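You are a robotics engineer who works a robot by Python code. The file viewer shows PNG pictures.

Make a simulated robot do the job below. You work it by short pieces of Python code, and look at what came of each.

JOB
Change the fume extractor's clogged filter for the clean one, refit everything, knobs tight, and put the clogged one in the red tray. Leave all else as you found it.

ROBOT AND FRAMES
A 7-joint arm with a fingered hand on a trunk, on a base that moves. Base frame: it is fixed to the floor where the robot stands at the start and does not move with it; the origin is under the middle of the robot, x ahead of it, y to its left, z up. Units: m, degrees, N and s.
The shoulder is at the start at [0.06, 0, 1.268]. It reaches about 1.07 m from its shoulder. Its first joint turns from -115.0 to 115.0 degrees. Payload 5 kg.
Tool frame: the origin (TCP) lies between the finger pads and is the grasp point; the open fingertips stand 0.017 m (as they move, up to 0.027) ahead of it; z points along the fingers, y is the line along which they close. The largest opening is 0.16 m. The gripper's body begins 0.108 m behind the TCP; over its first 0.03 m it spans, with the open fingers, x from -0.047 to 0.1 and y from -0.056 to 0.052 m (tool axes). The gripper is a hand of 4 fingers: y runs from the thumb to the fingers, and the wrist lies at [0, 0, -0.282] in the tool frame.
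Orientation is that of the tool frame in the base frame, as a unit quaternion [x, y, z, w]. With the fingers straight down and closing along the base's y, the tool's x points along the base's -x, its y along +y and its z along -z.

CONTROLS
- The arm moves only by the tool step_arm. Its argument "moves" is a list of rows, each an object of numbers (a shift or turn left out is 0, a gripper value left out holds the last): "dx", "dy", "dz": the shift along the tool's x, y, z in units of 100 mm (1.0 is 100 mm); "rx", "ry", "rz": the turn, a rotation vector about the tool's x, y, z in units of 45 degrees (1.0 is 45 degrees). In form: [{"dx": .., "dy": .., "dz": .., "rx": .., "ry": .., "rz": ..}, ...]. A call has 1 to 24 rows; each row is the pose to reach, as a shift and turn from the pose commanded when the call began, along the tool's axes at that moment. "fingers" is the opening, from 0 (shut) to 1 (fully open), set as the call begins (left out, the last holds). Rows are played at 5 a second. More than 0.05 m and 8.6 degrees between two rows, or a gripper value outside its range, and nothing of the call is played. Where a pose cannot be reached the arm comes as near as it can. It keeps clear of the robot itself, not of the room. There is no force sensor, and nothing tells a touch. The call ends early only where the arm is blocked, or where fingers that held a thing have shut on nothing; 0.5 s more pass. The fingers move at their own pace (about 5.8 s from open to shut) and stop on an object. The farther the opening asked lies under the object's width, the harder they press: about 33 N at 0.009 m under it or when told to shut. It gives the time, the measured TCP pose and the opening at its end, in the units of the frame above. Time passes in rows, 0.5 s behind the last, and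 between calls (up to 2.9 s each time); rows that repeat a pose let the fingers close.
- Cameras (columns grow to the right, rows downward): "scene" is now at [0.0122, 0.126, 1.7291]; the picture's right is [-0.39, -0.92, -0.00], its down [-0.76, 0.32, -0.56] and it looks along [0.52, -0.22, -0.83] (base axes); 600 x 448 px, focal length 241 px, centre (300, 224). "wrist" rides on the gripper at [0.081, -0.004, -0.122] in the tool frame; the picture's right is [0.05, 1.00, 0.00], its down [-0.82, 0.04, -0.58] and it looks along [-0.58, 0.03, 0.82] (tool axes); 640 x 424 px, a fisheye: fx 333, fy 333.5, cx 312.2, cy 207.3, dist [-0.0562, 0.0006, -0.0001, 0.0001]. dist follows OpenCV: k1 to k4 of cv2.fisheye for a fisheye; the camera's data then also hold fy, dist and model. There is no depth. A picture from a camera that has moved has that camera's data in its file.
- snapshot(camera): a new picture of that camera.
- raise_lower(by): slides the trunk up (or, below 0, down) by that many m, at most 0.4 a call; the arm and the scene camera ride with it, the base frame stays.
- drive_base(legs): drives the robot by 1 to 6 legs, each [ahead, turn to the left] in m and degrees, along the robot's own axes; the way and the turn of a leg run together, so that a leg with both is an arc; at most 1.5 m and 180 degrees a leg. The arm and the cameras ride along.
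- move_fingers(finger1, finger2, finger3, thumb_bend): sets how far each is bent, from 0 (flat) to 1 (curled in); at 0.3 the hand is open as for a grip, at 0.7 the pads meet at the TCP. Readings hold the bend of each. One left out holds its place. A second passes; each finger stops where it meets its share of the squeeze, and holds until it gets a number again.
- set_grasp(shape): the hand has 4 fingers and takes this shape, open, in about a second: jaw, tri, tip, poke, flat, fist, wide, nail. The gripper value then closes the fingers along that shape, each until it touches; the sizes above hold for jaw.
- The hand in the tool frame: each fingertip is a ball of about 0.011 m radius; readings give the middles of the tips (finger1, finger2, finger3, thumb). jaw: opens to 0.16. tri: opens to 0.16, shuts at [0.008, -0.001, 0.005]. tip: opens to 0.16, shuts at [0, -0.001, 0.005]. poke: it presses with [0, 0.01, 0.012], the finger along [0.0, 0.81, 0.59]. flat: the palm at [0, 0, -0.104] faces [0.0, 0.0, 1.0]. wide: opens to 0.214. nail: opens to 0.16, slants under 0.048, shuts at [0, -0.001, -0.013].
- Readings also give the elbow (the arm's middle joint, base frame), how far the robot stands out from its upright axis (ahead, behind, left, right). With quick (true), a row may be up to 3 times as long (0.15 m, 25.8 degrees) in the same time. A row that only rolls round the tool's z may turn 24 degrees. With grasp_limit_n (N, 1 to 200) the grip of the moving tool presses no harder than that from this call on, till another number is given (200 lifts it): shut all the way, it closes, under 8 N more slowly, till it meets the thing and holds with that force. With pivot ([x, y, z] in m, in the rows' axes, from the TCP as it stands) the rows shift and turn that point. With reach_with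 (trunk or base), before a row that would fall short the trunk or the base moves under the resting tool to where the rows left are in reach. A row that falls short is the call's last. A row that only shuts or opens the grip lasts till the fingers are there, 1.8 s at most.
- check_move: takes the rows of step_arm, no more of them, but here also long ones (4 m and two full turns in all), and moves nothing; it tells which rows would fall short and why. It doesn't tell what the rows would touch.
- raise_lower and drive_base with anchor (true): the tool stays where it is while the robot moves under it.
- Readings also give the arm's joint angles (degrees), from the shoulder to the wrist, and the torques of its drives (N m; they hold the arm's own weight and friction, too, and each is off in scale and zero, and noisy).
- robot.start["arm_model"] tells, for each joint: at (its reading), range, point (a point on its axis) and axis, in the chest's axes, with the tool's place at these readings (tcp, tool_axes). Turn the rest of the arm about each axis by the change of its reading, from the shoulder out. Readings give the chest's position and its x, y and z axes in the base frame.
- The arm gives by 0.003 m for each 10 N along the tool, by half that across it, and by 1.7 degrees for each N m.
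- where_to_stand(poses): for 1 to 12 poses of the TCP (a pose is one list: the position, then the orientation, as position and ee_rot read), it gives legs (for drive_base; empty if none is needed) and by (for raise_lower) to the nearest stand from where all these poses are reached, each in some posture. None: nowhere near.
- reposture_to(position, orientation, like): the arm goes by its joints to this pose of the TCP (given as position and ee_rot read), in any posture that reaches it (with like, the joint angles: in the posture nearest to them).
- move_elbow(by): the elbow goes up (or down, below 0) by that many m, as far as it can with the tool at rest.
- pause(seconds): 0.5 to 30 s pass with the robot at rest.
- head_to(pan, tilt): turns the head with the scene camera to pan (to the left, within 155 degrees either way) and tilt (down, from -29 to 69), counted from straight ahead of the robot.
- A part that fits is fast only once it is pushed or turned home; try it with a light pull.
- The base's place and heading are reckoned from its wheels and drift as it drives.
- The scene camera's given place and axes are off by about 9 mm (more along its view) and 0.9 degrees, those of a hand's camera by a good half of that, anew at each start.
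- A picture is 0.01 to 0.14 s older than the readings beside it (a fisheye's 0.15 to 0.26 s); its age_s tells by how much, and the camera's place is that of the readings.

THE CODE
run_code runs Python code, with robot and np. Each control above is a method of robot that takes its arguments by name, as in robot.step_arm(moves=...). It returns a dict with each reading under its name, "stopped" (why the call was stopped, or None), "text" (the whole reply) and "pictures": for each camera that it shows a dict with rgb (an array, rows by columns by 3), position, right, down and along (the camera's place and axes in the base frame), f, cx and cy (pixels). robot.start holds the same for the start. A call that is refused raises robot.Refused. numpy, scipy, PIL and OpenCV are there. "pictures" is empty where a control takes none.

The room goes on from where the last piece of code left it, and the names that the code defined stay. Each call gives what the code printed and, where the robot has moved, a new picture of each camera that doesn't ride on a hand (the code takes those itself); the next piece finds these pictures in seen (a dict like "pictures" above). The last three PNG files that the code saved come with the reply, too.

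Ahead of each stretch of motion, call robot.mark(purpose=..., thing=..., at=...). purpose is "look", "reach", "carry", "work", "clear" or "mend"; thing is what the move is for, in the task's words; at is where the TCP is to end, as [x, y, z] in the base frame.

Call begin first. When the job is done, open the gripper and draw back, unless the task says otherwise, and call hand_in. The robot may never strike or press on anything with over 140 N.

Request:
begin()

```text
The code runs in /workdir/runs/start0.
time: 0.0
position: [0.3207, -0.3947, 1.0838]
ee_rot: [0.0, 1.0, 0.001, 0.0]
opening: 0.1603
shape: jaw
bend: [0.3, 0.3, 0.3, 0.3]
fingertips: [[0.0295, 0.0898, 0.0077], [0.0004, 0.0902, 0.0063], [-0.0299, 0.0897, 0.0068], [0.0001, -0.0922, 0.0038]]
joint angles: [84.7, 22.9, 33.0, 115.8, -31.3, 53.6, -145.9]
joint torques: [0.18, -19.28, 3.54, -10.06, 0.12, 0.16, 0.0]
elbow: [0.0956, -0.1788, 1.6101]
trunk travel left (down, up): [-0.877, 0.113]
robot x, y, heading: [-0.0024, -0.0013, 0.1]
stands out: [0.387, 0.302, 0.345, 0.501]
chest position: [0.0004, -0.001, 1.2682]
chest axes: [[1.0, 0.0, 0.0], [0.0, 1.0, 0.0001], [0.0, -0.0001, 1.0]]
head pan, tilt: [-22.9, 55.9]
at 0 s; pictures: scene
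```

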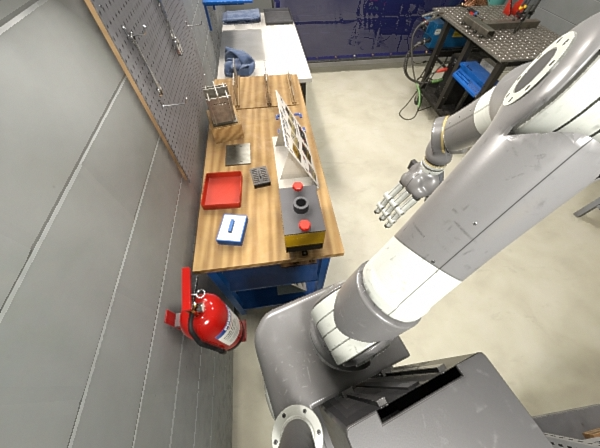

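```python
from PIL import Image
import json
print(robot.start.keys())
print(robot.start['arm_model'])
p=robot.start['pictures']['scene']
print({k:v for k,v in p.items() if k!='rgb'})
s=robot.snapshot(camera='scene')
print(s['text'])
p=s['pictures']['scene']
im=Image.fromarray(p['rgb'])
im.crop((180,60,380,300)).resize((1000,1200),Image.LANCZOS).save('a.png')
w=robot.snapshot(camera='wrist')['pictures']['wrist']
Image.fromarray(w['rgb']).save('w.png')
print({k:v for k,v in w.items() if k!='rgb'})
```

```text
dict_keys(['stopped', 'text', 'time', 'position', 'ee_rot', 'opening', 'shape', 'bend', 'fingertips', 'joint angles', 'joint torques', 'elbow', 'trunk travel left (down, up)', 'robot x, y, heading', 'stands out', 'chest position', 'chest axes', 'head pan, tilt', 'pictures', 'arm_model'])
{'at': [84.74, 22.87, 32.99, 115.79, -31.32, 53.61, -145.93], 'range': [[-112.0, 112.0], [-18.0, 155.0], [-147.0, 147.0], [2.0, 147.0], [-164.0, 164.0], [-164.0, 164.0], [-172.0, 172.0]], 'point': [[0.06, 0.0001, -0.0999], [0.06, 0.0001, 0.0001], [0.0641, -0.0448, 0.107], [0.098, -0.1781, 0.3437], [0.1773, -0.2645, 0.2835], [0.3208, -0.3927, 0.0979], [0.3208, -0.3928, 0.0279]], 'axis': [[0.0, -0.0001, -1.0], [0.9958, 0.0918, 0.0], [0.0356, -0.3869, 0.9214], [0.7892, 0.5766, 0.2116], [0.5366, -0.4796, -0.6943], [0.7177, 0.4844, -0.5004], [0.0004, -0.001, -1.0]], 'slides': [False, False, False, False, False, False, False], 'tcp': [0.3209, -0.393, -0.1838], 'tool_axes': [[-1.0, 0.0004, -0.0004], [0.0004, 1.0, -0.001], [0.0004, -0.001, -1.0]]}
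{'position': array([0.0122, 0.126 , 1.7291]), 'right': array([-3.887e-01, -9.214e-01, -1.000e-04]), 'down': array([-0.7625,  0.3217, -0.5613]), 'along': array([ 0.5172, -0.2181, -0.8276]), 'f': 241.0, 'cx': 300.0, 'cy': 224.0, 'age_s': 0.034}
taken
{'position': array([ 0.2399, -0.3969,  1.2068]), 'right': array([-0.0516,  0.9987, -0.0021]), 'down': array([0.8163, 0.0434, 0.5759]), 'along': array([ 0.5753,  0.028 , -0.8175]), 'f': 333.0, 'cx': 312.2, 'cy': 207.3, 'fy': 333.5, 'dist': array([-0.0562,  0.0006, -0.0001,  0.0001]), 'model': 'fisheye', 'age_s': 0.191}
at 0 s; pictures: a.png, w.png
```

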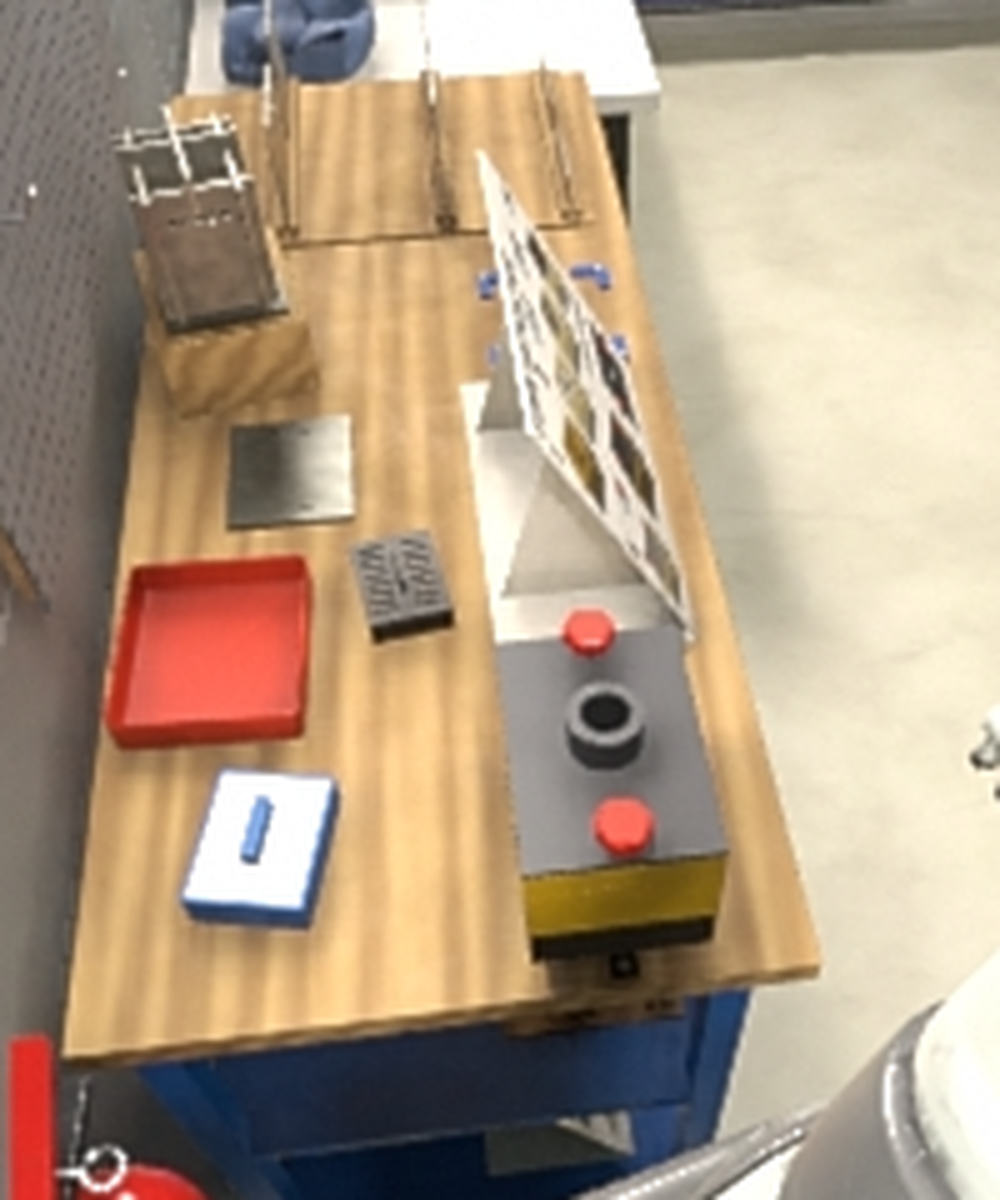

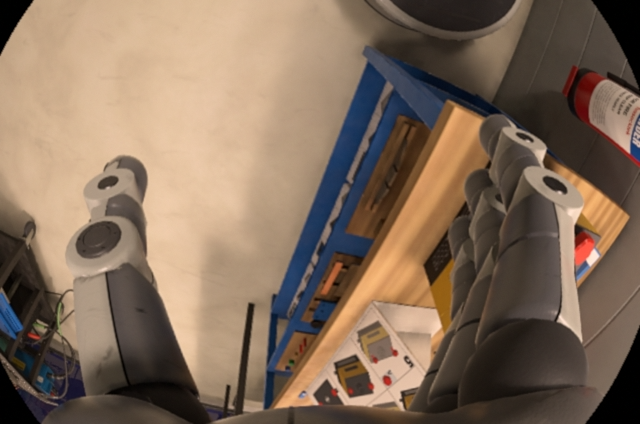

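```python
import cv2
from scipy.spatial.transform import Rotation as R
def ray(p,u,v):
    if p.get('model')=='fisheye':
        K=np.array([[p['f'],0,p['cx']],[0,p['fy'],p['cy']],[0,0,1.]])
        x,y=cv2.fisheye.undistortPoints(np.array([[[u,v]]],float),K,np.array(p['dist'],float))[0,0]
    else:
        x,y=(u-p['cx'])/p['f'],(v-p['cy'])/p['f']
    d=np.array(p['along'])+x*np.array(p['right'])+y*np.array(p['down'])
    return np.array(p['position']),d/np.linalg.norm(d)
def onz(p,u,v,z):
    o,d=ray(p,u,v); return o+d*(z-o[2])/d[2]
def proj(p,X):
    X=np.atleast_2d(np.array(X,float))-np.array(p['position'])
    c=np.stack([X@np.array(p['right']),X@np.array(p['down']),X@np.array(p['along'])],1)
    if p.get('model')=='fisheye':
        r=np.hypot(c[:,0],c[:,1]); th=np.arctan2(r,c[:,2]); k=p['dist']
        td=th*(1+k[0]*th**2+k[1]*th**4+k[2]*th**6+k[3]*th**8)
        return np.stack([p['cx']+p['f']*td*c[:,0]/r,p['cy']+p['fy']*td*c[:,1]/r],1)
    return np.stack([p['cx']+p['f']*c[:,0]/c[:,2],p['cy']+p['f']*c[:,1]/c[:,2]],1)
def tri(*obs):
    A=np.zeros((3,3));b=np.zeros(3);rs=[]
    for p,u,v in obs:
        o,d=ray(p,u,v);M=np.eye(3)-np.outer(d,d);A+=M;b+=M@o;rs.append((o,d,M))
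    X=np.linalg.solve(A,b)
    return X,[round(float(np.linalg.norm(M@(X-o))),4) for o,d,M in rs]
def crop(p,box,name,s=None):
    im=Image.fromarray(p['rgb']).crop(box)
    if s is None: s=max(1,int(1100/max(im.size)))
    im.resize((im.size[0]*s,im.size[1]*s),Image.BICUBIC).save(name)
    print(name,'box',box,'scale',s)
np.set_printoptions(precision=4,suppress=True)
p0,w0=p,w
print(tri((p0,343.5,253.3),(w0,447,100)))
crop(w0,(260,280,460,424),'b.png')
crop(w0,(400,60,640,340),'c.png')
```

```text
(array([ 0.3508, -0.2212,  0.8301]), [0.0161, 0.0161])
b.png box (260, 280, 460, 424) scale 5
c.png box (400, 60, 640, 340) scale 3
at 0 s; pictures: b.png, c.png
```

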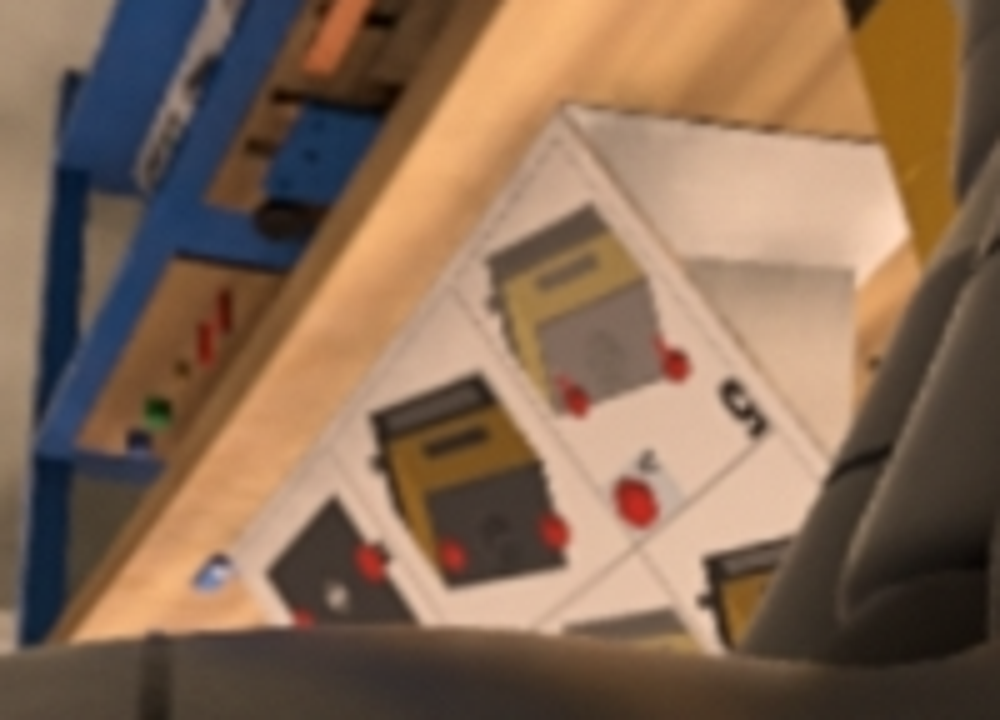

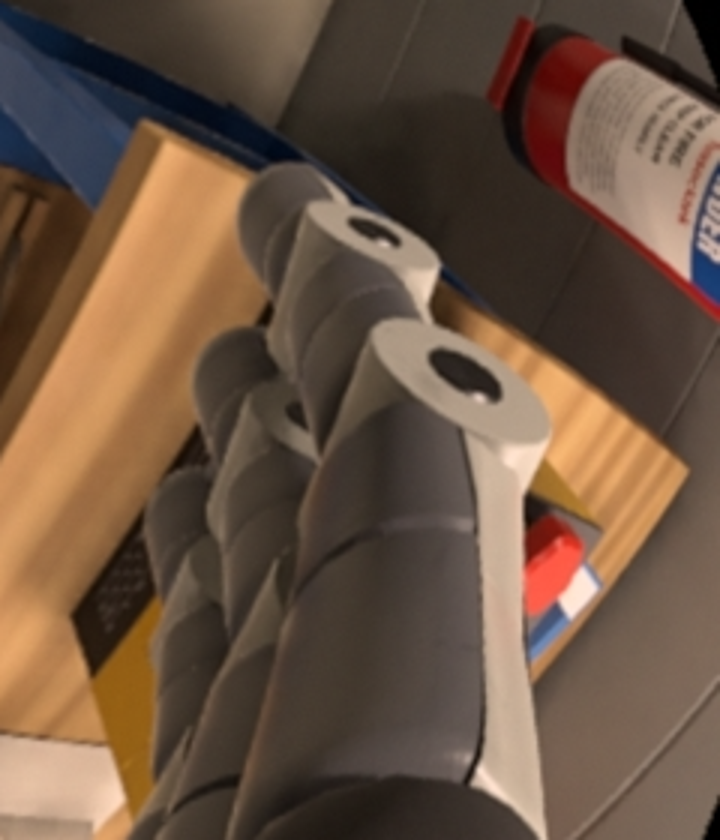

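```python
print(tri((p0,343.5,253.3),(w0,455,104)))
print(tri((p0,193,271),(w0,629.3,216.7)))
print(tri((p0,318.4,188),(w0,373,301)))
print(tri((p0,304.8,225),(w0,583,248)))
for z in (0.80,0.82,0.84):
    print(z)
    for n,uv in dict(c1=(343.5,253.3),c2=(193,271),c3=(296.5,74.5),c4=(214,80),clean=(231.5,230),tray=(222,192),plac=(318.4,188),ext1=(286.5,252),ext2=(322.5,248.5)).items(): print(n,onz(p0,*uv,z))
for uv in [(232,447),(235,340),(256,345),(410,70),(400,115),(440,115),(500,140),(575,215)]: print(uv,onz(p0,*uv,0))
```

```text
(array([ 0.3484, -0.2159,  0.8428]), [0.0135, 0.0135])
(array([0.5051, 0.3649, 0.8414]), [0.0171, 0.0171])
(array([ 0.715 , -0.2674,  0.8403]), [0.0133, 0.0133])
(array([ 0.4327, -0.0727,  1.0143]), [0.0133, 0.0133])
0.8
c1 [ 0.3797 -0.2321  0.8   ]
c2 [0.5487 0.3776 0.8   ]
c3 [ 1.9422 -0.6575  0.8   ]
c4 [ 2.1104 -0.0279  0.8   ]
clean [0.6842 0.1832 0.8   ]
tray [0.9305 0.1721 0.8   ]
plac [ 0.7635 -0.2944  0.8   ]
ext1 [ 0.4809 -0.0084  0.8   ]
ext2 [ 0.4359 -0.159   0.8   ]
0.82
c1 [ 0.3718 -0.2244  0.82  ]
c2 [0.5372 0.3722 0.82  ]
c3 [ 1.9006 -0.6406  0.82  ]
c4 [ 2.0652 -0.0246  0.82  ]
clean [0.6698 0.182  0.82  ]
tray [0.9107 0.1711 0.82  ]
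plac [ 0.7473 -0.2853  0.82  ]
ext1 [ 0.4708 -0.0055  0.82  ]
ext2 [ 0.4267 -0.1529  0.82  ]
0.84
c1 [ 0.3639 -0.2167  0.84  ]
c2 [0.5256 0.3667 0.84  ]
c3 [ 1.8591 -0.6238  0.84  ]
c4 [ 2.0201 -0.0213  0.84  ]
clean [0.6553 0.1807 0.84  ]
tray [0.8909 0.1702 0.84  ]
plac [ 0.7311 -0.2763  0.84  ]
ext1 [ 0.4607 -0.0026  0.84  ]
ext2 [ 0.4176 -0.1468  0.84  ]
(232, 447) [-0.0888  0.5619  0.    ]
(235, 340) [0.4139 0.4178 0.    ]
(256, 345) [0.3322 0.3    0.    ]
(410, 70) [ 3.0614 -2.9866  0.    ]
(400, 115) [ 2.124  -2.1219  0.    ]
(440, 115) [ 1.9296 -2.5827  0.    ]
(500, 140) [ 1.2717 -2.8693  0.    ]
(575, 215) [ 0.2311 -2.6206  0.    ]
at 0 s; pictures: none, as the robot has not moved
```

```python
ang=np.radians(-15.3); U=np.array([np.cos(ang),np.sin(ang),0]); V=np.array([-np.sin(ang),np.cos(ang),0]); Z=np.array([0,0,1.])
def uvz(X): return np.array([X@U,X@V,X[2]])
def B(u,v,z): return u*U+v*V+z*Z
def onplane(p,u,v,P0,n):
    o,d=ray(p,u,v); return o+d*((P0-o)@n)/(d@n)
a=onz(p0,318.4,188,.84); b=onz(p0,303.4,137,.84)
c=onplane(p0,285.4,146.4,a,U); d=onplane(p0,276.2,90.4,b,U)
for q in (a,b,c,d): print(q,uvz(q))
PC=(a+b+c+d)/4; print(PC)
S={'pos':np.array(robot.start['position']),'rot':R.from_quat(robot.start['ee_rot']),'last':robot.start}
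def mkrows(poses):
    rows=[]
    for P,Q in poses:
        dd=S['rot'].inv().apply(P-S['pos'])*10; rv=np.degrees((S['rot'].inv()*Q).as_rotvec())/45
        rows.append(dict(dx=float(dd[0]),dy=float(dd[1]),dz=float(dd[2]),rx=float(rv[0]),ry=float(rv[1]),rz=float(rv[2])))
    return rows
def interp(wps,step=0.04,astep=7.5,start=None):
    P0,Q0=start if start else (S['pos'],S['rot']); out=[]
    for wp in wps:
        P=np.array(wp[0],float) if wp[0] is not None else P0; Q=wp[1] if wp[1] is not None else Q0
        st=wp[2] if len(wp)>2 else step
        rv=(Q0.inv()*Q).as_rotvec()
        n=max(1,int(np.ceil(np.linalg.norm(P-P0)/st-1e-6)),int(np.ceil(np.degrees(np.linalg.norm(rv))/astep-1e-6)))
        for i in range(1,n+1): out.append((P0+(P-P0)*i/n,Q0*R.from_rotvec(rv*i/n)))
        P0,Q0=P,Q
    return out
def show(r):
    P=np.array(r['position']);Q=R.from_quat(r['ee_rot'])
    print('t',r['time'],'stopped',r['stopped'],'pos',P,'uvz',uvz(P),'err mm',np.round((P-S['pos'])*1000,1),'rot err',np.round(np.degrees((S['rot'].inv()*Q).as_rotvec()),2),'open',r['opening'])
    print('  q',r['joint angles'],'tau',r['joint torques'],'bend',r['bend'])
def play(poses,verbose=True,**kw):
    r=None
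    while poses:
        n=0
        while n<min(24,len(poses)) and np.degrees((S['rot'].inv()*poses[n][1]).magnitude())<175: n+=1
        ch,poses=poses[:n],poses[n:]
        r=robot.step_arm(moves=mkrows(ch),**kw); S['last']=r
        S['pos'],S['rot']=ch[-1]
        if r['stopped']:
            print(r['text']); show(r); S['pos']=np.array(r['position']);S['rot']=R.from_quat(r['ee_rot']); return r
    if verbose: show(r)
    return r
def go(wps,step=0.04,astep=7.5,**kw): return play(interp(wps,step,astep),**kw)
def chk(wps):
    r=robot.check_move(moves=mkrows([(np.array(w[0],float),w[1]) for w in wps])); print(r['text']); return r
DOWN=R.from_quat([0,1,0,0])
def down(yaw): return R.from_euler('z',yaw,degrees=True)*DOWN
CAM=np.array([0.081,-0.004,-0.122])
CR=np.stack([S['rot'].inv().apply(w0[k]) for k in ('right','down','along')],1); print(CR, S['rot'].inv().apply(w0['position']-S['pos']))
def camat(P,Q):
    q={k:v for k,v in w0.items() if k!='rgb'}; q['position']=P+Q.apply(CAM)
    for i,k in enumerate(('right','down','along')): q[k]=Q.apply(CR[:,i])
    return q
for cam,yaw,tilt in [((0.66,-0.53,1.13),48,35),((0.69,-0.53,1.12),52,35),((0.72,-0.53,1.12),56,35)]:
    Q=R.from_euler('z',yaw,degrees=True)*R.from_euler('y',-tilt,degrees=True)*DOWN
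    P=np.array(cam)-Q.apply(CAM); print(P,uvz(P),Q.apply([0,0,1]),proj(camat(P,Q),[a,b,c,d]).round())
    chk([(P,Q)])
```

```text
[ 0.7311 -0.2763  0.84  ] [ 0.7781 -0.0735  0.84  ]
[ 1.1318 -0.368   0.84  ] [ 1.1888 -0.0563  0.84  ]
[ 0.771  -0.1306  1.1048] [0.7781 0.0775 1.1048]
[ 1.1682 -0.2349  1.1189] [1.1888 0.0817 1.1189]
[ 0.9505 -0.2524  0.9759]
[[ 0.0516 -0.8163 -0.5753]
 [ 0.9987  0.0446  0.0264]
 [ 0.0041 -0.5758  0.8176]] [ 0.0808 -0.002  -0.123 ]
[ 0.7482 -0.426   1.0765] [ 0.8341 -0.2135  1.0765] [ 0.3838  0.4263 -0.8192] [[416.  41.]
 [164. 126.]
 [453. 298.]
 [195. 307.]]
would fall short: row 1 (row 1: joint 7 at its end (1 is at the shoulder); short by 0.091 m and 13.0 degrees; no clear posture reaches the last pose from here; it does with the base 0.1 m ahead and 0.0 to the left; it does with the tool turned by [-8.0, -9.0, -9.0] degrees about the base axes; with reach_with the robot looks for a place from which the rows are in reach)
fingertips at the last pose, as now bent (base frame): [[0.668, -0.38, 1.054], [0.684, -0.361, 1.071], [0.701, -0.343, 1.089], [0.818, -0.484, 1.074]]
[ 0.7708 -0.4201  1.0665] [ 0.8543 -0.2018  1.0665] [ 0.3531  0.452  -0.8192] [[425.  41.]
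 [152. 120.]
 [453. 306.]
 [181. 310.]]
would fall short: row 1 (row 1: joint 7 at its end (1 is at the shoulder); short by 0.118 m and 16.0 degrees; no clear posture reaches the last pose from here; it does with the base 0.2 m ahead and 0.0 to the left; it does with the tool turned by [-15.0, -19.0, -17.0] degrees about the base axes; with reach_with the robot looks for a place from which the rows are in reach)
fingertips at the last pose, as now bent (base frame): [[0.687, -0.38, 1.044], [0.703, -0.36, 1.061], [0.718, -0.341, 1.079], [0.845, -0.474, 1.064]]
[ 0.7929 -0.4147  1.0665] [ 0.8743 -0.1908  1.0665] [ 0.3207  0.4755 -0.8192] [[435.  37.]
 [143. 107.]
 [455. 306.]
 [167. 308.]]
would fall short: row 1 (row 1: joint 7 at its end (1 is at the shoulder); short by 0.145 m and 20.0 degrees; no clear posture reaches the last pose from here; it does with the base 0.2 m ahead and 0.0 to the left; it does with the tool turned by [-14.0, -20.0, -17.0] degrees about the base axes; with reach_with the robot looks for a place from which the rows are in reach)
fingertips at the last pose, as now bent (base frame): [[0.707, -0.38, 1.044], [0.721, -0.36, 1.061], [0.734, -0.339, 1.079], [0.871, -0.463, 1.064]]
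at 0 s; pictures: scene
```

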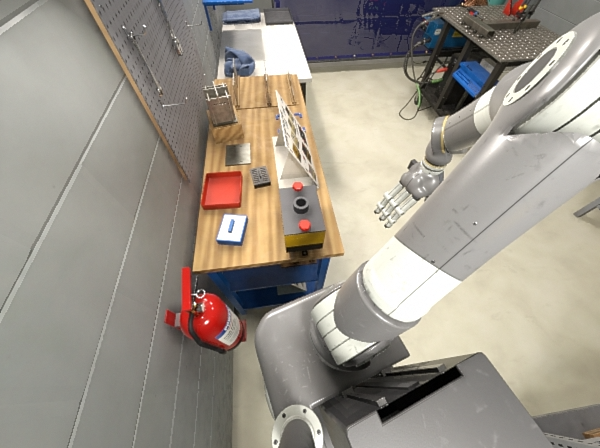

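```python
AM=robot.start['arm_model']
def fk(q,chest=None):
    chest=np.array(S['last']['chest position']) if chest is None else chest
    CA=np.array(S['last']['chest axes']).T
    Rm=np.eye(3);t=np.zeros(3);pts=[];axs=[]
    for i in range(7):
        ax=np.array(AM['axis'][i]);ax=ax/np.linalg.norm(ax);pt=np.array(AM['point'][i])
        pts.append(CA@(Rm@pt+t)+chest);axs.append(CA@Rm@ax)
        Ri=R.from_rotvec(ax*np.radians(q[i]-AM['at'][i])).as_matrix()
        t=t+Rm@(pt-Ri@pt);Rm=Rm@Ri
    return CA@(Rm@np.array(AM['tcp'])+t)+chest,R.from_matrix(CA@Rm@np.array(AM['tool_axes']).T),np.array(pts),np.array(axs)
for cam,yaw,tilt,roll in [((0.66,-0.50,1.13),35,40,15),((0.66,-0.50,1.13),25,35,22),((0.68,-0.49,1.13),20,35,28),((0.70,-0.49,1.13),15,35,35),((0.72,-0.50,1.13),10,35,40)]:
    Q=R.from_euler('z',yaw,degrees=True)*R.from_euler('x',roll,degrees=True)*R.from_euler('y',-tilt,degrees=True)*DOWN
    dirn=PC+np.array([-0.03,0,0])-np.array(cam);dirn/=np.linalg.norm(dirn)
    al=Q.apply(CR[:,2]-0.1*CR[:,1]);al/=np.linalg.norm(al); ax=np.cross(al,dirn); Q=R.from_rotvec(ax/np.linalg.norm(ax)*np.arcsin(np.linalg.norm(ax)))*Q
    P=np.array(cam)-Q.apply(CAM); print(P,Q.as_quat(),uvz(P),Q.apply([0,0,1]),np.linalg.norm(P-Q.apply([0,0,.282])-[.06,0,1.268]),proj(camat(P,Q),[a,b,c,d]).round().tolist())
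    chk([(P,Q)])
```

```text
[ 0.7619 -0.4064  1.082 ] [-0.2484  0.9101  0.2126  0.2546] [ 0.8421 -0.1909  1.082 ] [ 0.3578  0.5134 -0.78  ] 0.8161692784192633 [[372.0, -17.0], [165.0, 155.0], [502.0, 231.0], [252.0, 318.0]]
would fall short: row 1 (row 1: joint 7 at its end (1 is at the shoulder); short by 0.061 m and 6.0 degrees; no clear posture reaches the last pose from here; it does with the base 0.2 m ahead and 0.0 to the left; it does with the tool turned by [-22.0, -10.0, -17.0] degrees about the base axes; with reach_with the robot looks for a place from which the rows are in reach)
fingertips at the last pose, as now bent (base frame): [[0.692, -0.341, 1.083], [0.714, -0.331, 1.1], [0.737, -0.32, 1.118], [0.815, -0.475, 1.056]]
[ 0.763  -0.4079  1.0814] [-0.1873  0.917   0.2718  0.2239] [ 0.8436 -0.1921  1.0814] [ 0.3088  0.5824 -0.752 ] 0.8410125720575491 [[336.0, -25.0], [163.0, 182.0], [509.0, 196.0], [279.0, 327.0]]
would fall short: row 1 (row 1: joint 7 at its end (1 is at the shoulder); short by 0.078 m and 8.0 degrees; no clear posture reaches the last pose from here; it does with the base 0.2 m ahead and 0.0 to the left; it does with the tool turned by [-25.0, -7.0, -15.0] degrees about the base axes; with reach_with the robot looks for a place from which the rows are in reach)
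fingertips at the last pose, as now bent (base frame): [[0.699, -0.339, 1.099], [0.723, -0.332, 1.114], [0.748, -0.325, 1.129], [0.807, -0.476, 1.041]]
[ 0.7811 -0.3978  1.0777] [-0.1483  0.9199  0.3106  0.1881] [ 0.8584 -0.1776  1.0777] [ 0.2539  0.6272 -0.7363] 0.8674198079343293 [[310.0, -34.0], [160.0, 204.0], [519.0, 169.0], [297.0, 339.0]]
would fall short: row 1 (row 1: joint 7 at its end (1 is at the shoulder); short by 0.099 m and 10.0 degrees; no clear posture reaches the last pose from here; it does with the base 0.2 m ahead and 0.0 to the left; it does with the tool turned by [-11.0, -20.0, -20.0] degrees about the base axes; with reach_with the robot looks for a place from which the rows are in reach)
fingertips at the last pose, as now bent (base frame): [[0.721, -0.328, 1.106], [0.748, -0.323, 1.119], [0.775, -0.318, 1.133], [0.818, -0.464, 1.028]]
[ 0.7972 -0.3954  1.0746] [-0.1111  0.9162  0.3566  0.1453] [ 0.8732 -0.171   1.0746] [ 0.187   0.6857 -0.7034] 0.9028258395139716 [[281.0, -36.0], [159.0, 230.0], [520.0, 137.0], [319.0, 348.0]]
would fall short: row 1 (row 1: joint 7 at its end (1 is at the shoulder); short by 0.129 m and 12.0 degrees; no clear posture reaches the last pose from here; it does with the base 0.3 m ahead and 0.0 to the left; with reach_with the robot looks for a place from which the rows are in reach)
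fingertips at the last pose, as now bent (base frame): [[0.743, -0.327, 1.116], [0.771, -0.324, 1.126], [0.799, -0.321, 1.136], [0.826, -0.458, 1.016]]
[ 0.8109 -0.4003  1.0728] [-0.0926  0.9077  0.396   0.1035] [ 0.8878 -0.1722  1.0728] [ 0.1146  0.7381 -0.6649] 0.9415706124817635 [[262.0, -32.0], [159.0, 251.0], [513.0, 114.0], [335.0, 354.0]]
would fall short: row 1 (row 1: joint 7 at its end (1 is at the shoulder); short by 0.167 m and 17.0 degrees; no clear posture reaches the last pose from here; it does with the base 0.45 m ahead and 0.0 to the left; with reach_with the robot looks for a place from which the rows are in reach)
fingertips at the last pose, as now bent (base frame): [[0.761, -0.336, 1.124], [0.789, -0.333, 1.132], [0.818, -0.331, 1.14], [0.835, -0.458, 1.007]]
at 0 s; pictures: scene
```

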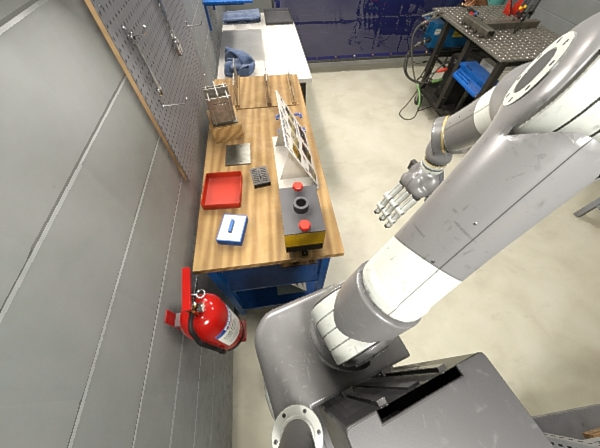

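```python
for z in (0.2,0.3,0.35): print([onz(p0,*uv,z) for uv in [(275,307),(300,297),(335,286),(256,340),(268,400)]])
for n,uv,z in [('k1',(304.8,225),1.01),('k2',(297.8,186.2),1.01),('port',(301,202.8),1.01),('lidA',(284.6,235.4),.975),('lidB',(325.4,230.4),.975),('lidC',(316.2,185.2),.975),('lidD',(279.4,189),.975),('clean',(231.5,225.6),.89),('trayA',(201,205.2),.87),('trayB',(240.5,203),.87),('trayC',(241.8,171.2),.87),('trayD',(206,172.8),.87),('grey',(260.4,176),.87)]:
    X=onz(p0,*uv,z);print(n,X,uvz(X))
q=list(down(-15.3).as_quat())
r=robot.where_to_stand(poses=[[0.43,-0.07,1.0]+q,[0.58,-0.11,1.0]+q,[0.65,0.18,0.89]+q,[0.88,0.17,0.89]+q,[0.88,0.17,1.0]+q]);print(r['text'])
crop(p0,(190,230,370,330),'a.png')
```

```text
[array([0.4539, 0.1084, 0.2   ]), array([ 0.4509, -0.0589,  0.2   ]), array([ 0.4284, -0.2974,  0.2   ]), array([0.3203, 0.2722, 0.2   ]), array([0.027, 0.298, 0.2  ])]
[array([0.425 , 0.1096, 0.3   ]), array([ 0.4222, -0.0468,  0.3   ]), array([ 0.4012, -0.2697,  0.3   ]), array([0.3001, 0.2626, 0.3   ]), array([0.026 , 0.2867, 0.3   ])]
[array([0.4106, 0.1102, 0.35  ]), array([ 0.4079, -0.0408,  0.35  ]), array([ 0.3876, -0.2559,  0.35  ]), array([0.29  , 0.2579, 0.35  ]), array([0.0255, 0.2811, 0.35  ])]
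k1 [ 0.4509 -0.0777  1.01  ] [0.4554 0.044  1.01  ]
k2 [ 0.6348 -0.1269  1.01  ] [0.6458 0.0451 1.01  ]
port [ 0.5506 -0.1052  1.01  ] [0.5588 0.0438 1.01  ]
lidA [ 0.4589 -0.0011  0.975 ] [0.4429 0.12   0.975 ]
lidB [ 0.4203 -0.1485  0.975 ] [ 0.4446 -0.0323  0.975 ]
lidC [ 0.6401 -0.2134  0.975 ] [ 0.6737 -0.037   0.975 ]
lidD [ 0.6805 -0.0621  0.975 ] [0.6727 0.1197 0.975 ]
clean [0.6407 0.1724 0.89  ] [0.5725 0.3353 0.89  ]
trayA [0.8193 0.2743 0.87  ] [0.7179 0.4808 0.87  ]
trayB [0.762  0.1054 0.87  ] [0.7072 0.3028 0.87  ]
trayC [0.9609 0.0454 0.87  ] [0.9149 0.2974 0.87  ]
trayD [1.0199 0.2145 0.87  ] [0.9271 0.476  0.87  ]
grey [ 0.8919 -0.031   0.87  ] [0.8684 0.2055 0.87  ]
legs: None
by: None
a.png box (190, 230, 370, 330) scale 6
at 0 s; pictures: scene, a.png
```

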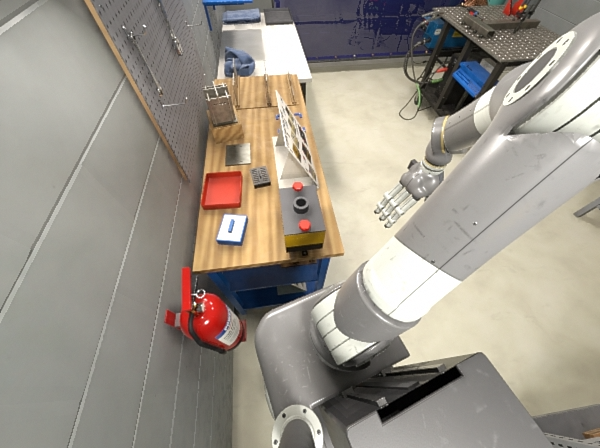

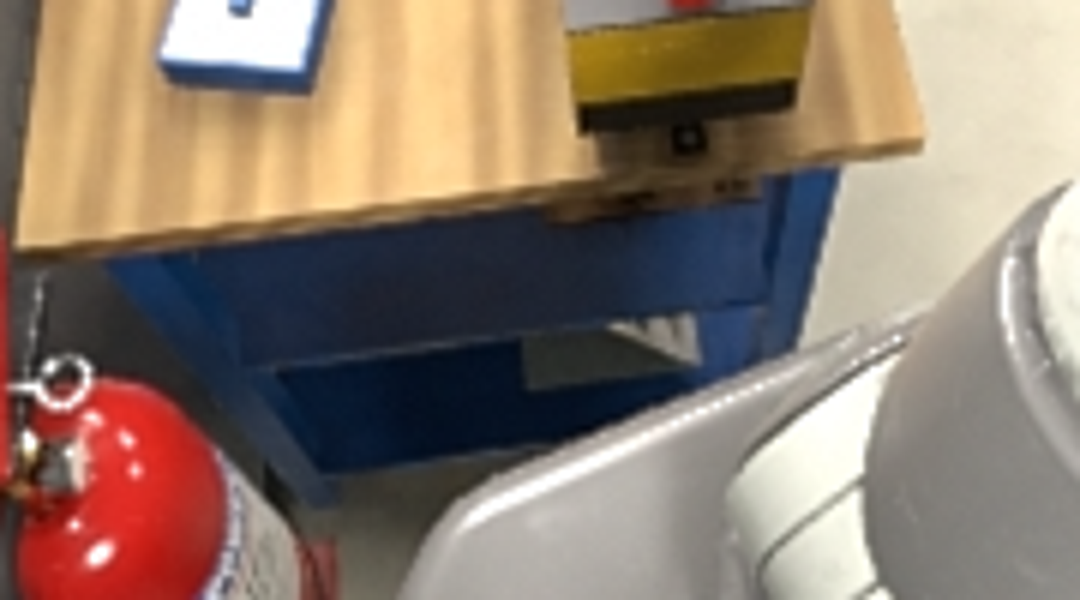

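```python
from scipy.optimize import minimize
RNG=np.array(AM['range'])
def ik(poses,q0=None):
    q=np.array(S['last']['joint angles'] if q0 is None else q0,float);out=[]
    for P,Q in poses:
        for it in range(15):
            Pc,Qc,pts,axs=fk(q)
            e=np.r_[P-Pc,0.3*(Q*Qc.inv()).as_rotvec()]
            if np.linalg.norm(e)<2e-4: break
            J=np.r_[np.cross(axs,Pc-pts).T,0.3*axs.T]
            q=np.clip(q+np.degrees(J.T@np.linalg.solve(J@J.T+1e-4*np.eye(6),e)),RNG[:,0],RNG[:,1])
        out.append((q.copy(),np.linalg.norm(e)))
    return out
q0=np.array(robot.start['joint angles'])
def cost(x):
    q=q0+x*30
    P,Q,pts,_=fk(q);px=proj(camat(P,Q),[a,b,d,c])
    area=0.5*abs(np.dot(px[:,0],np.roll(px[:,1],1))-np.dot(px[:,1],np.roll(px[:,0],1)))
    pen=np.sum(np.maximum(0,175-px[:,0])**2+np.maximum(0,px[:,0]-425)**2+np.maximum(0,15-px[:,1])**2+np.maximum(0,px[:,1]-385)**2)/400
    pen+=max(0,uvz(P)[1]+0.17)**2*1e4
    return -np.sqrt(area)/50+pen+0.03*np.sum(x**2)
lo=(RNG[:,0]+10-q0)/30;hi=(RNG[:,1]-10-q0)/30;lo[3]=(35-q0[3])/30
res=minimize(cost,np.array([-.5,1,0,-1.5,0,0,0]),bounds=list(zip(lo,hi)))
qv=q0+res.x*30;Pv,Qv,pts,_=fk(qv);print(qv,Pv,uvz(Pv),Qv.as_matrix(),camat(Pv,Qv)['position'],proj(camat(Pv,Qv),[a,b,d,c]).round(),np.degrees((S['rot'].inv()*Qv).magnitude()),pts)
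chk([(Pv,Qv)])
```

```text
[  71.5868   68.5307   64.026    75.7617  -61.6356   52.6633 -162.    ] [ 0.7189 -0.3724  1.0464] [ 0.7917 -0.1695  1.0464] [[-0.5956 -0.6479  0.4749]
 [-0.6834  0.7194  0.1244]
 [-0.4222 -0.2505 -0.8712]] [ 0.6153 -0.4458  1.1195] [[426.  84.]
 [187. 151.]
 [179. 330.]
 [426. 386.]] 53.63293480831798 [[ 0.0604 -0.0009  1.1683]
 [ 0.0604 -0.0009  1.2683]
 [ 0.0945 -0.1034  1.3108]
 [ 0.2099 -0.3373  1.3938]
 [ 0.3316 -0.3836  1.3734]
 [ 0.5851 -0.4074  1.2919]
 [ 0.6184 -0.3987  1.2309]]
every row is in reach
fingertips at the last pose, as now bent (base frame): [[0.646, -0.326, 1.006], [0.664, -0.306, 1.018], [0.682, -0.285, 1.031], [0.781, -0.437, 1.067]]
at 0 s; pictures: scene
```

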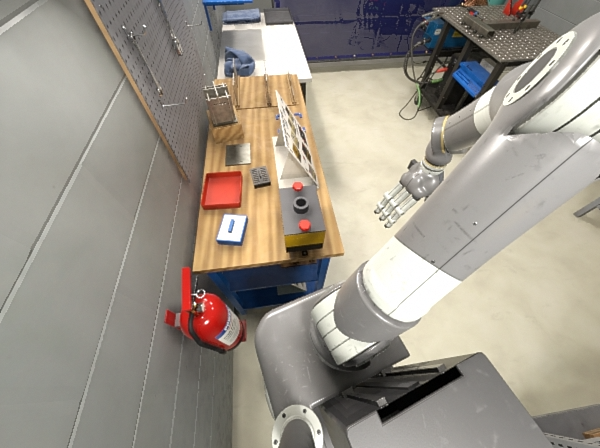

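```python
def snap(name='w.png',s=2):
    w=robot.snapshot(camera='wrist')['pictures']['wrist']
    if name: Image.fromarray(w['rgb']).resize((640*s,424*s),Image.BICUBIC).save(name)
    return w
def mark(purpose,thing,at): robot.mark(purpose=purpose,thing=thing,at=[float(x) for x in at])
Pv=Pv+np.array([0,-0.005,0.005])
mark('look',"fume extractor's instruction placard",Pv)
r=go([(Pv,Qv)],step=0.035)
print(r['pictures'].keys())
w1=snap()
```

```text
t 2.9 stopped None pos [ 0.7194 -0.3756  1.0517] uvz [ 0.793  -0.1725  1.0517] err mm [0.5 1.8 0.3] rot err [-0.09  0.24 -0.26] open 0.1603
  q [67.1, 62.1, 52.8, 74.7, -44.6, 48.4, -169.6] tau [0.55, -30.46, 11.9, -9.01, 0.55, -0.36, 0.01] bend [0.3, 0.3, 0.3, 0.3]
dict_keys([])
at 3 s; pictures: scene, w.png
```

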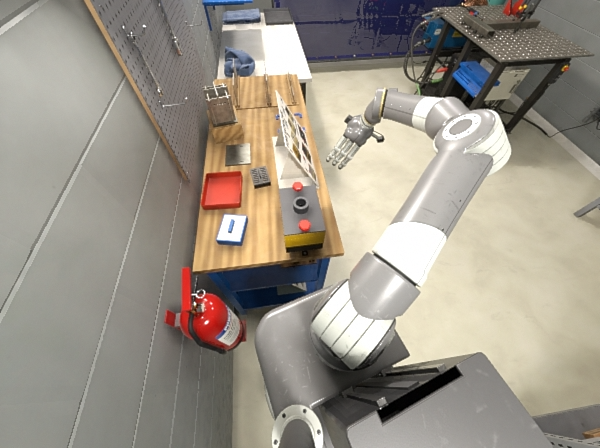

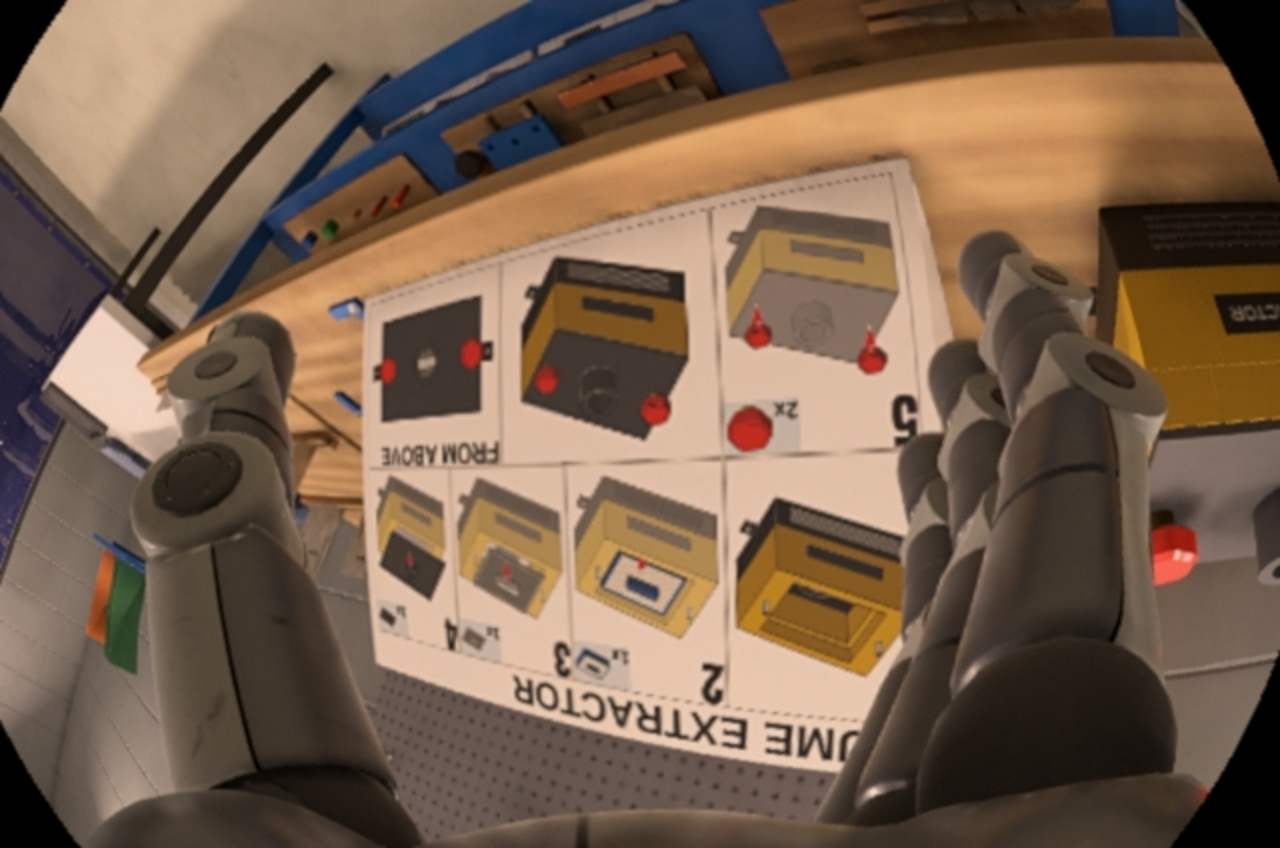

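```python
def avg(cam,n=6):
    ps=[robot.snapshot(camera=cam)['pictures'][cam] for i in range(n)]
    p=dict(ps[-1]);p['rgb']=np.mean([x['rgb'].astype(float) for x in ps],0).round().astype(np.uint8);return p
w1=avg('wrist',4)
def und(p,u,v):
    o,dd=ray(p,u,v);c=np.array([dd@p['right'],dd@p['down'],dd@p['along']]);return c[:2]/c[2]
src=np.float32([und(w1,447,86),und(w1,186,152.5),und(w1,189,316),und(w1,363,352)])
dst=np.float32([[30,1020],[1570,1020],[1570,130],[415,130]])
H=cv2.getPerspectiveTransform(dst,src)
gx,gy=np.meshgrid(np.arange(1600),np.arange(1060));g=np.stack([gx.ravel(),gy.ravel(),np.ones(gx.size)]);g=H@g;g/=g[2]
X=w1['position']+g[0][:,None]*w1['right']+g[1][:,None]*w1['down']+w1['along']
m=proj(w1,X).reshape(1060,1600,2).astype(np.float32)
o=cv2.remap(w1['rgb'],m[...,0],m[...,1],cv2.INTER_CUBIC)
o=(255*np.clip(o/np.array([210,180,160.]),0,1)**0.8).astype(np.uint8)
Image.fromarray(o).save('a.png')
```

```text
at 3 s; pictures: a.png
```

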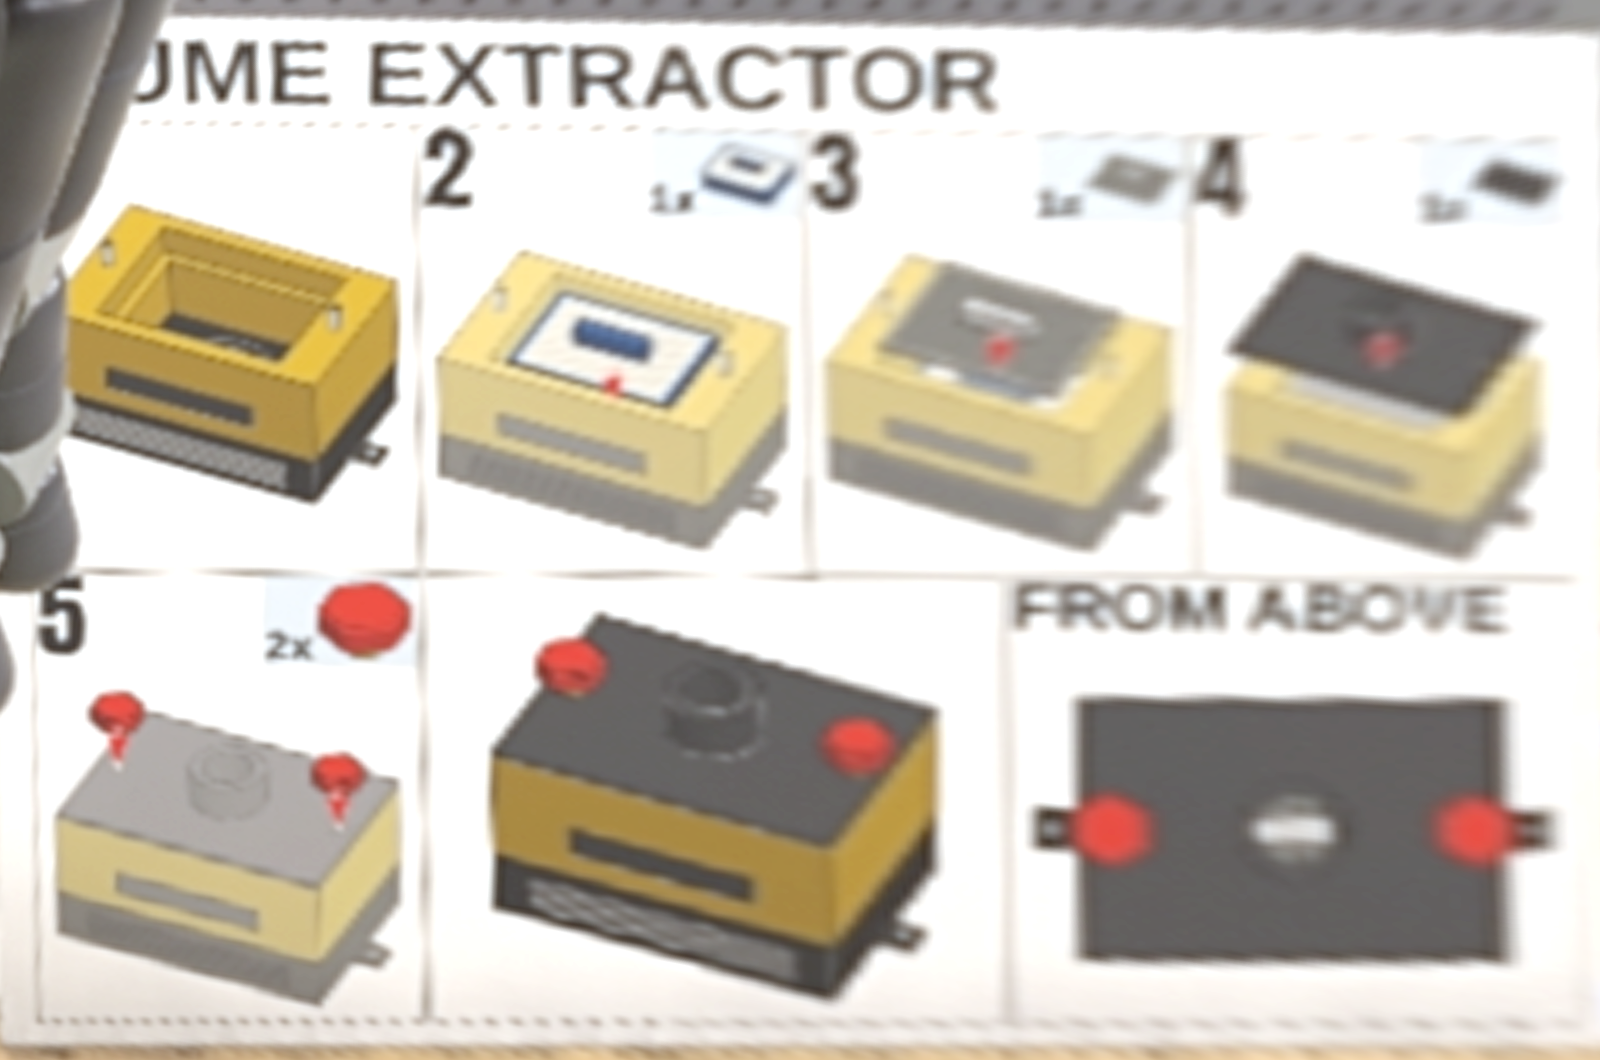

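```python
OBS={}
def rec(name,n=4,save=True):
    w=avg('wrist',n); r=S['last']
    w['P']=np.array(r['position']);w['Q']=R.from_quat(r['ee_rot']);w['Pc']=S['pos'].copy();w['Qc']=S['rot'];w['tips']=np.array(r['fingertips']);w['q']=r['joint angles']
    s=avg('scene',n); s.update(P=w['P'],Q=w['Q'],tips=w['tips'])
    OBS['w'+name]=w;OBS['s'+name]=s
    if save: Image.fromarray(w['rgb']).resize((1280,848),Image.BICUBIC).save('w'+name+'.png')
    return w,s
w0.update(P=np.array(robot.start['position']),Q=R.from_quat(robot.start['ee_rot']),tips=np.array(robot.start['fingertips']));p0.update(P=w0['P'],Q=w0['Q'],tips=w0['tips'])
OBS['w0']=w0;OBS['s0']=p0
rec('1',save=False)
P=np.array([0.455,-0.085,1.18]);Q=down(35)
chk([(P,Q)])
mark('reach','near knob',[0.445,-0.075,1.01])
r=go([(P,Q)],step=0.035)
rec('2');
```

```text
every row is in reach
fingertips at the last pose, as now bent (base frame): [[0.379, -0.027, 1.174], [0.404, -0.01, 1.173], [0.428, 0.008, 1.173], [0.508, -0.159, 1.176]]
t 5.9 stopped None pos [ 0.4541 -0.0831  1.1798] uvz [0.4599 0.0397 1.1798] err mm [-0.9  1.9 -0.2] rot err [0.29 0.21 0.09] open 0.1603
  q [75.0, 6.4, 66.3, 122.1, -25.3, 65.1, -147.0] tau [-0.67, -8.5, 1.94, -11.55, 0.03, 0.29, -0.05] bend [0.3, 0.3, 0.3, 0.3]
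at 6 s; pictures: scene, w2.png
```

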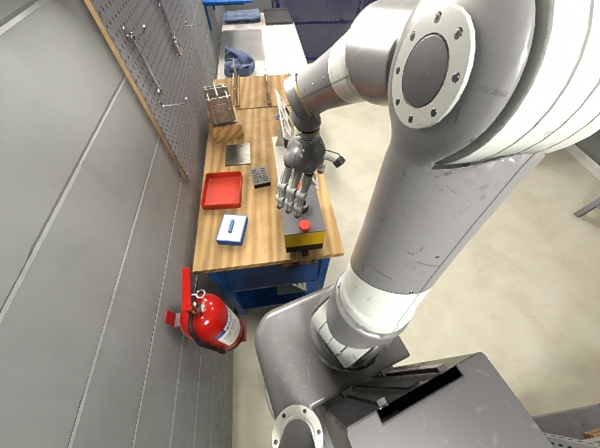

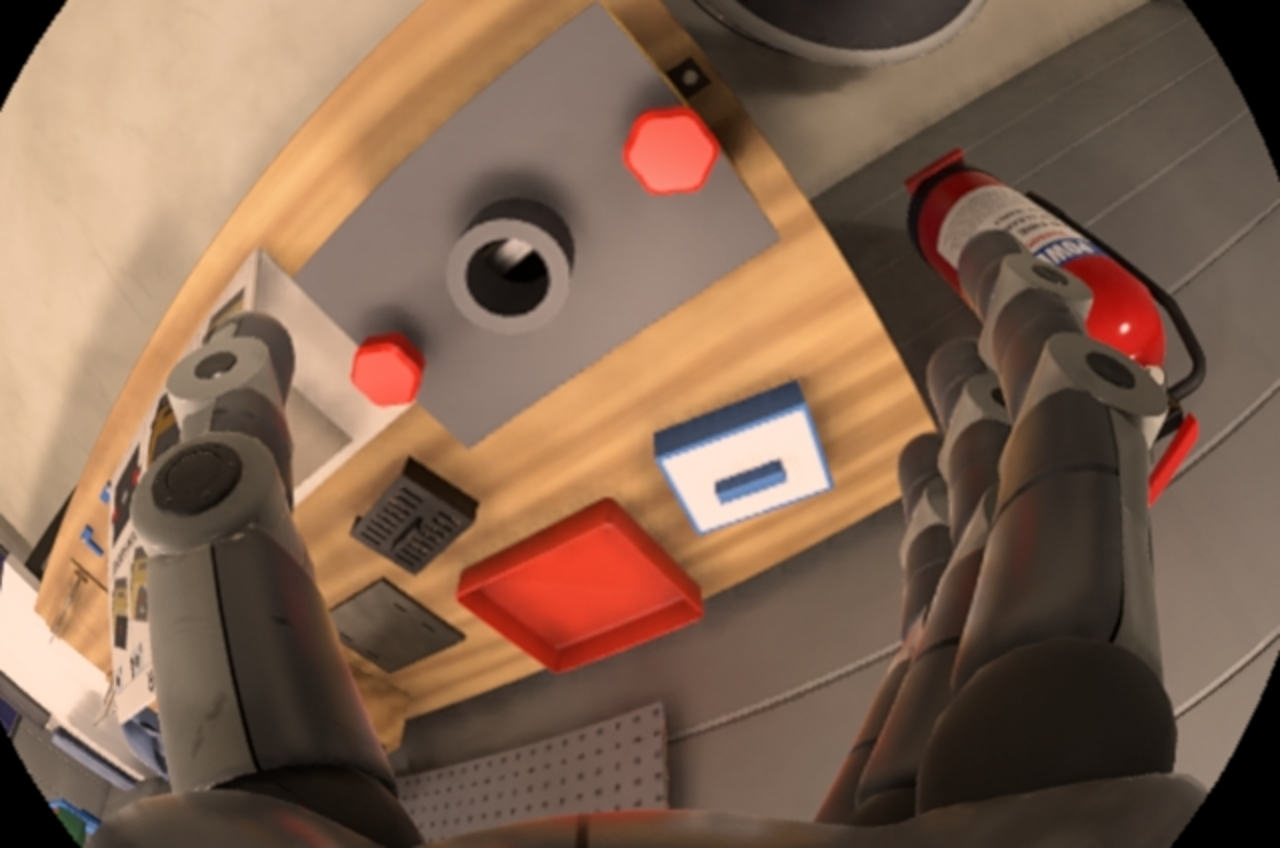

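```python
w2=OBS['w2']
print(tri((p0,304.8,225),(w2,335.2,75.3)))
print(tri((p0,297.8,186.2),(w2,193.6,185),(w1,588,283)))
r=go([((0.452,-0.080,1.15),down(-55))],astep=8.4)
rec('3')
r=go([((0.450,-0.078,1.12),down(-145))],astep=8.4)
rec('4');
```

```text
(array([ 0.4316, -0.0773,  1.0305]), [0.0084, 0.0084])
(array([ 0.6096, -0.1255,  1.0178]), [0.0146, 0.0056, 0.0091])
t 8.6 stopped None pos [ 0.4528 -0.0784  1.1487] uvz [0.4574 0.0439 1.1487] err mm [ 0.8  1.6 -1.3] rot err [ 0.26 -0.    0.28] open 0.1603
  q [62.7, 8.0, 54.4, 124.7, -24.5, 59.7, -53.9] tau [-0.06, -10.55, 1.9, -10.8, 0.05, 0.15, -0.05] bend [0.3, 0.3, 0.3, 0.3]
t 11.2 stopped None pos [ 0.4497 -0.077   1.1208] uvz [0.4541 0.0444 1.1208] err mm [-0.3  1.   0.8] rot err [-0.26 -0.32  0.31] open 0.1603
  q [50.2, 9.6, 41.8, 126.9, -23.7, 54.1, 38.7] tau [0.0, -13.4, 1.86, -10.0, 0.16, -0.04, -0.03] bend [0.3, 0.3, 0.3, 0.3]
at 11 s; pictures: scene, w3.png, w4.png
```

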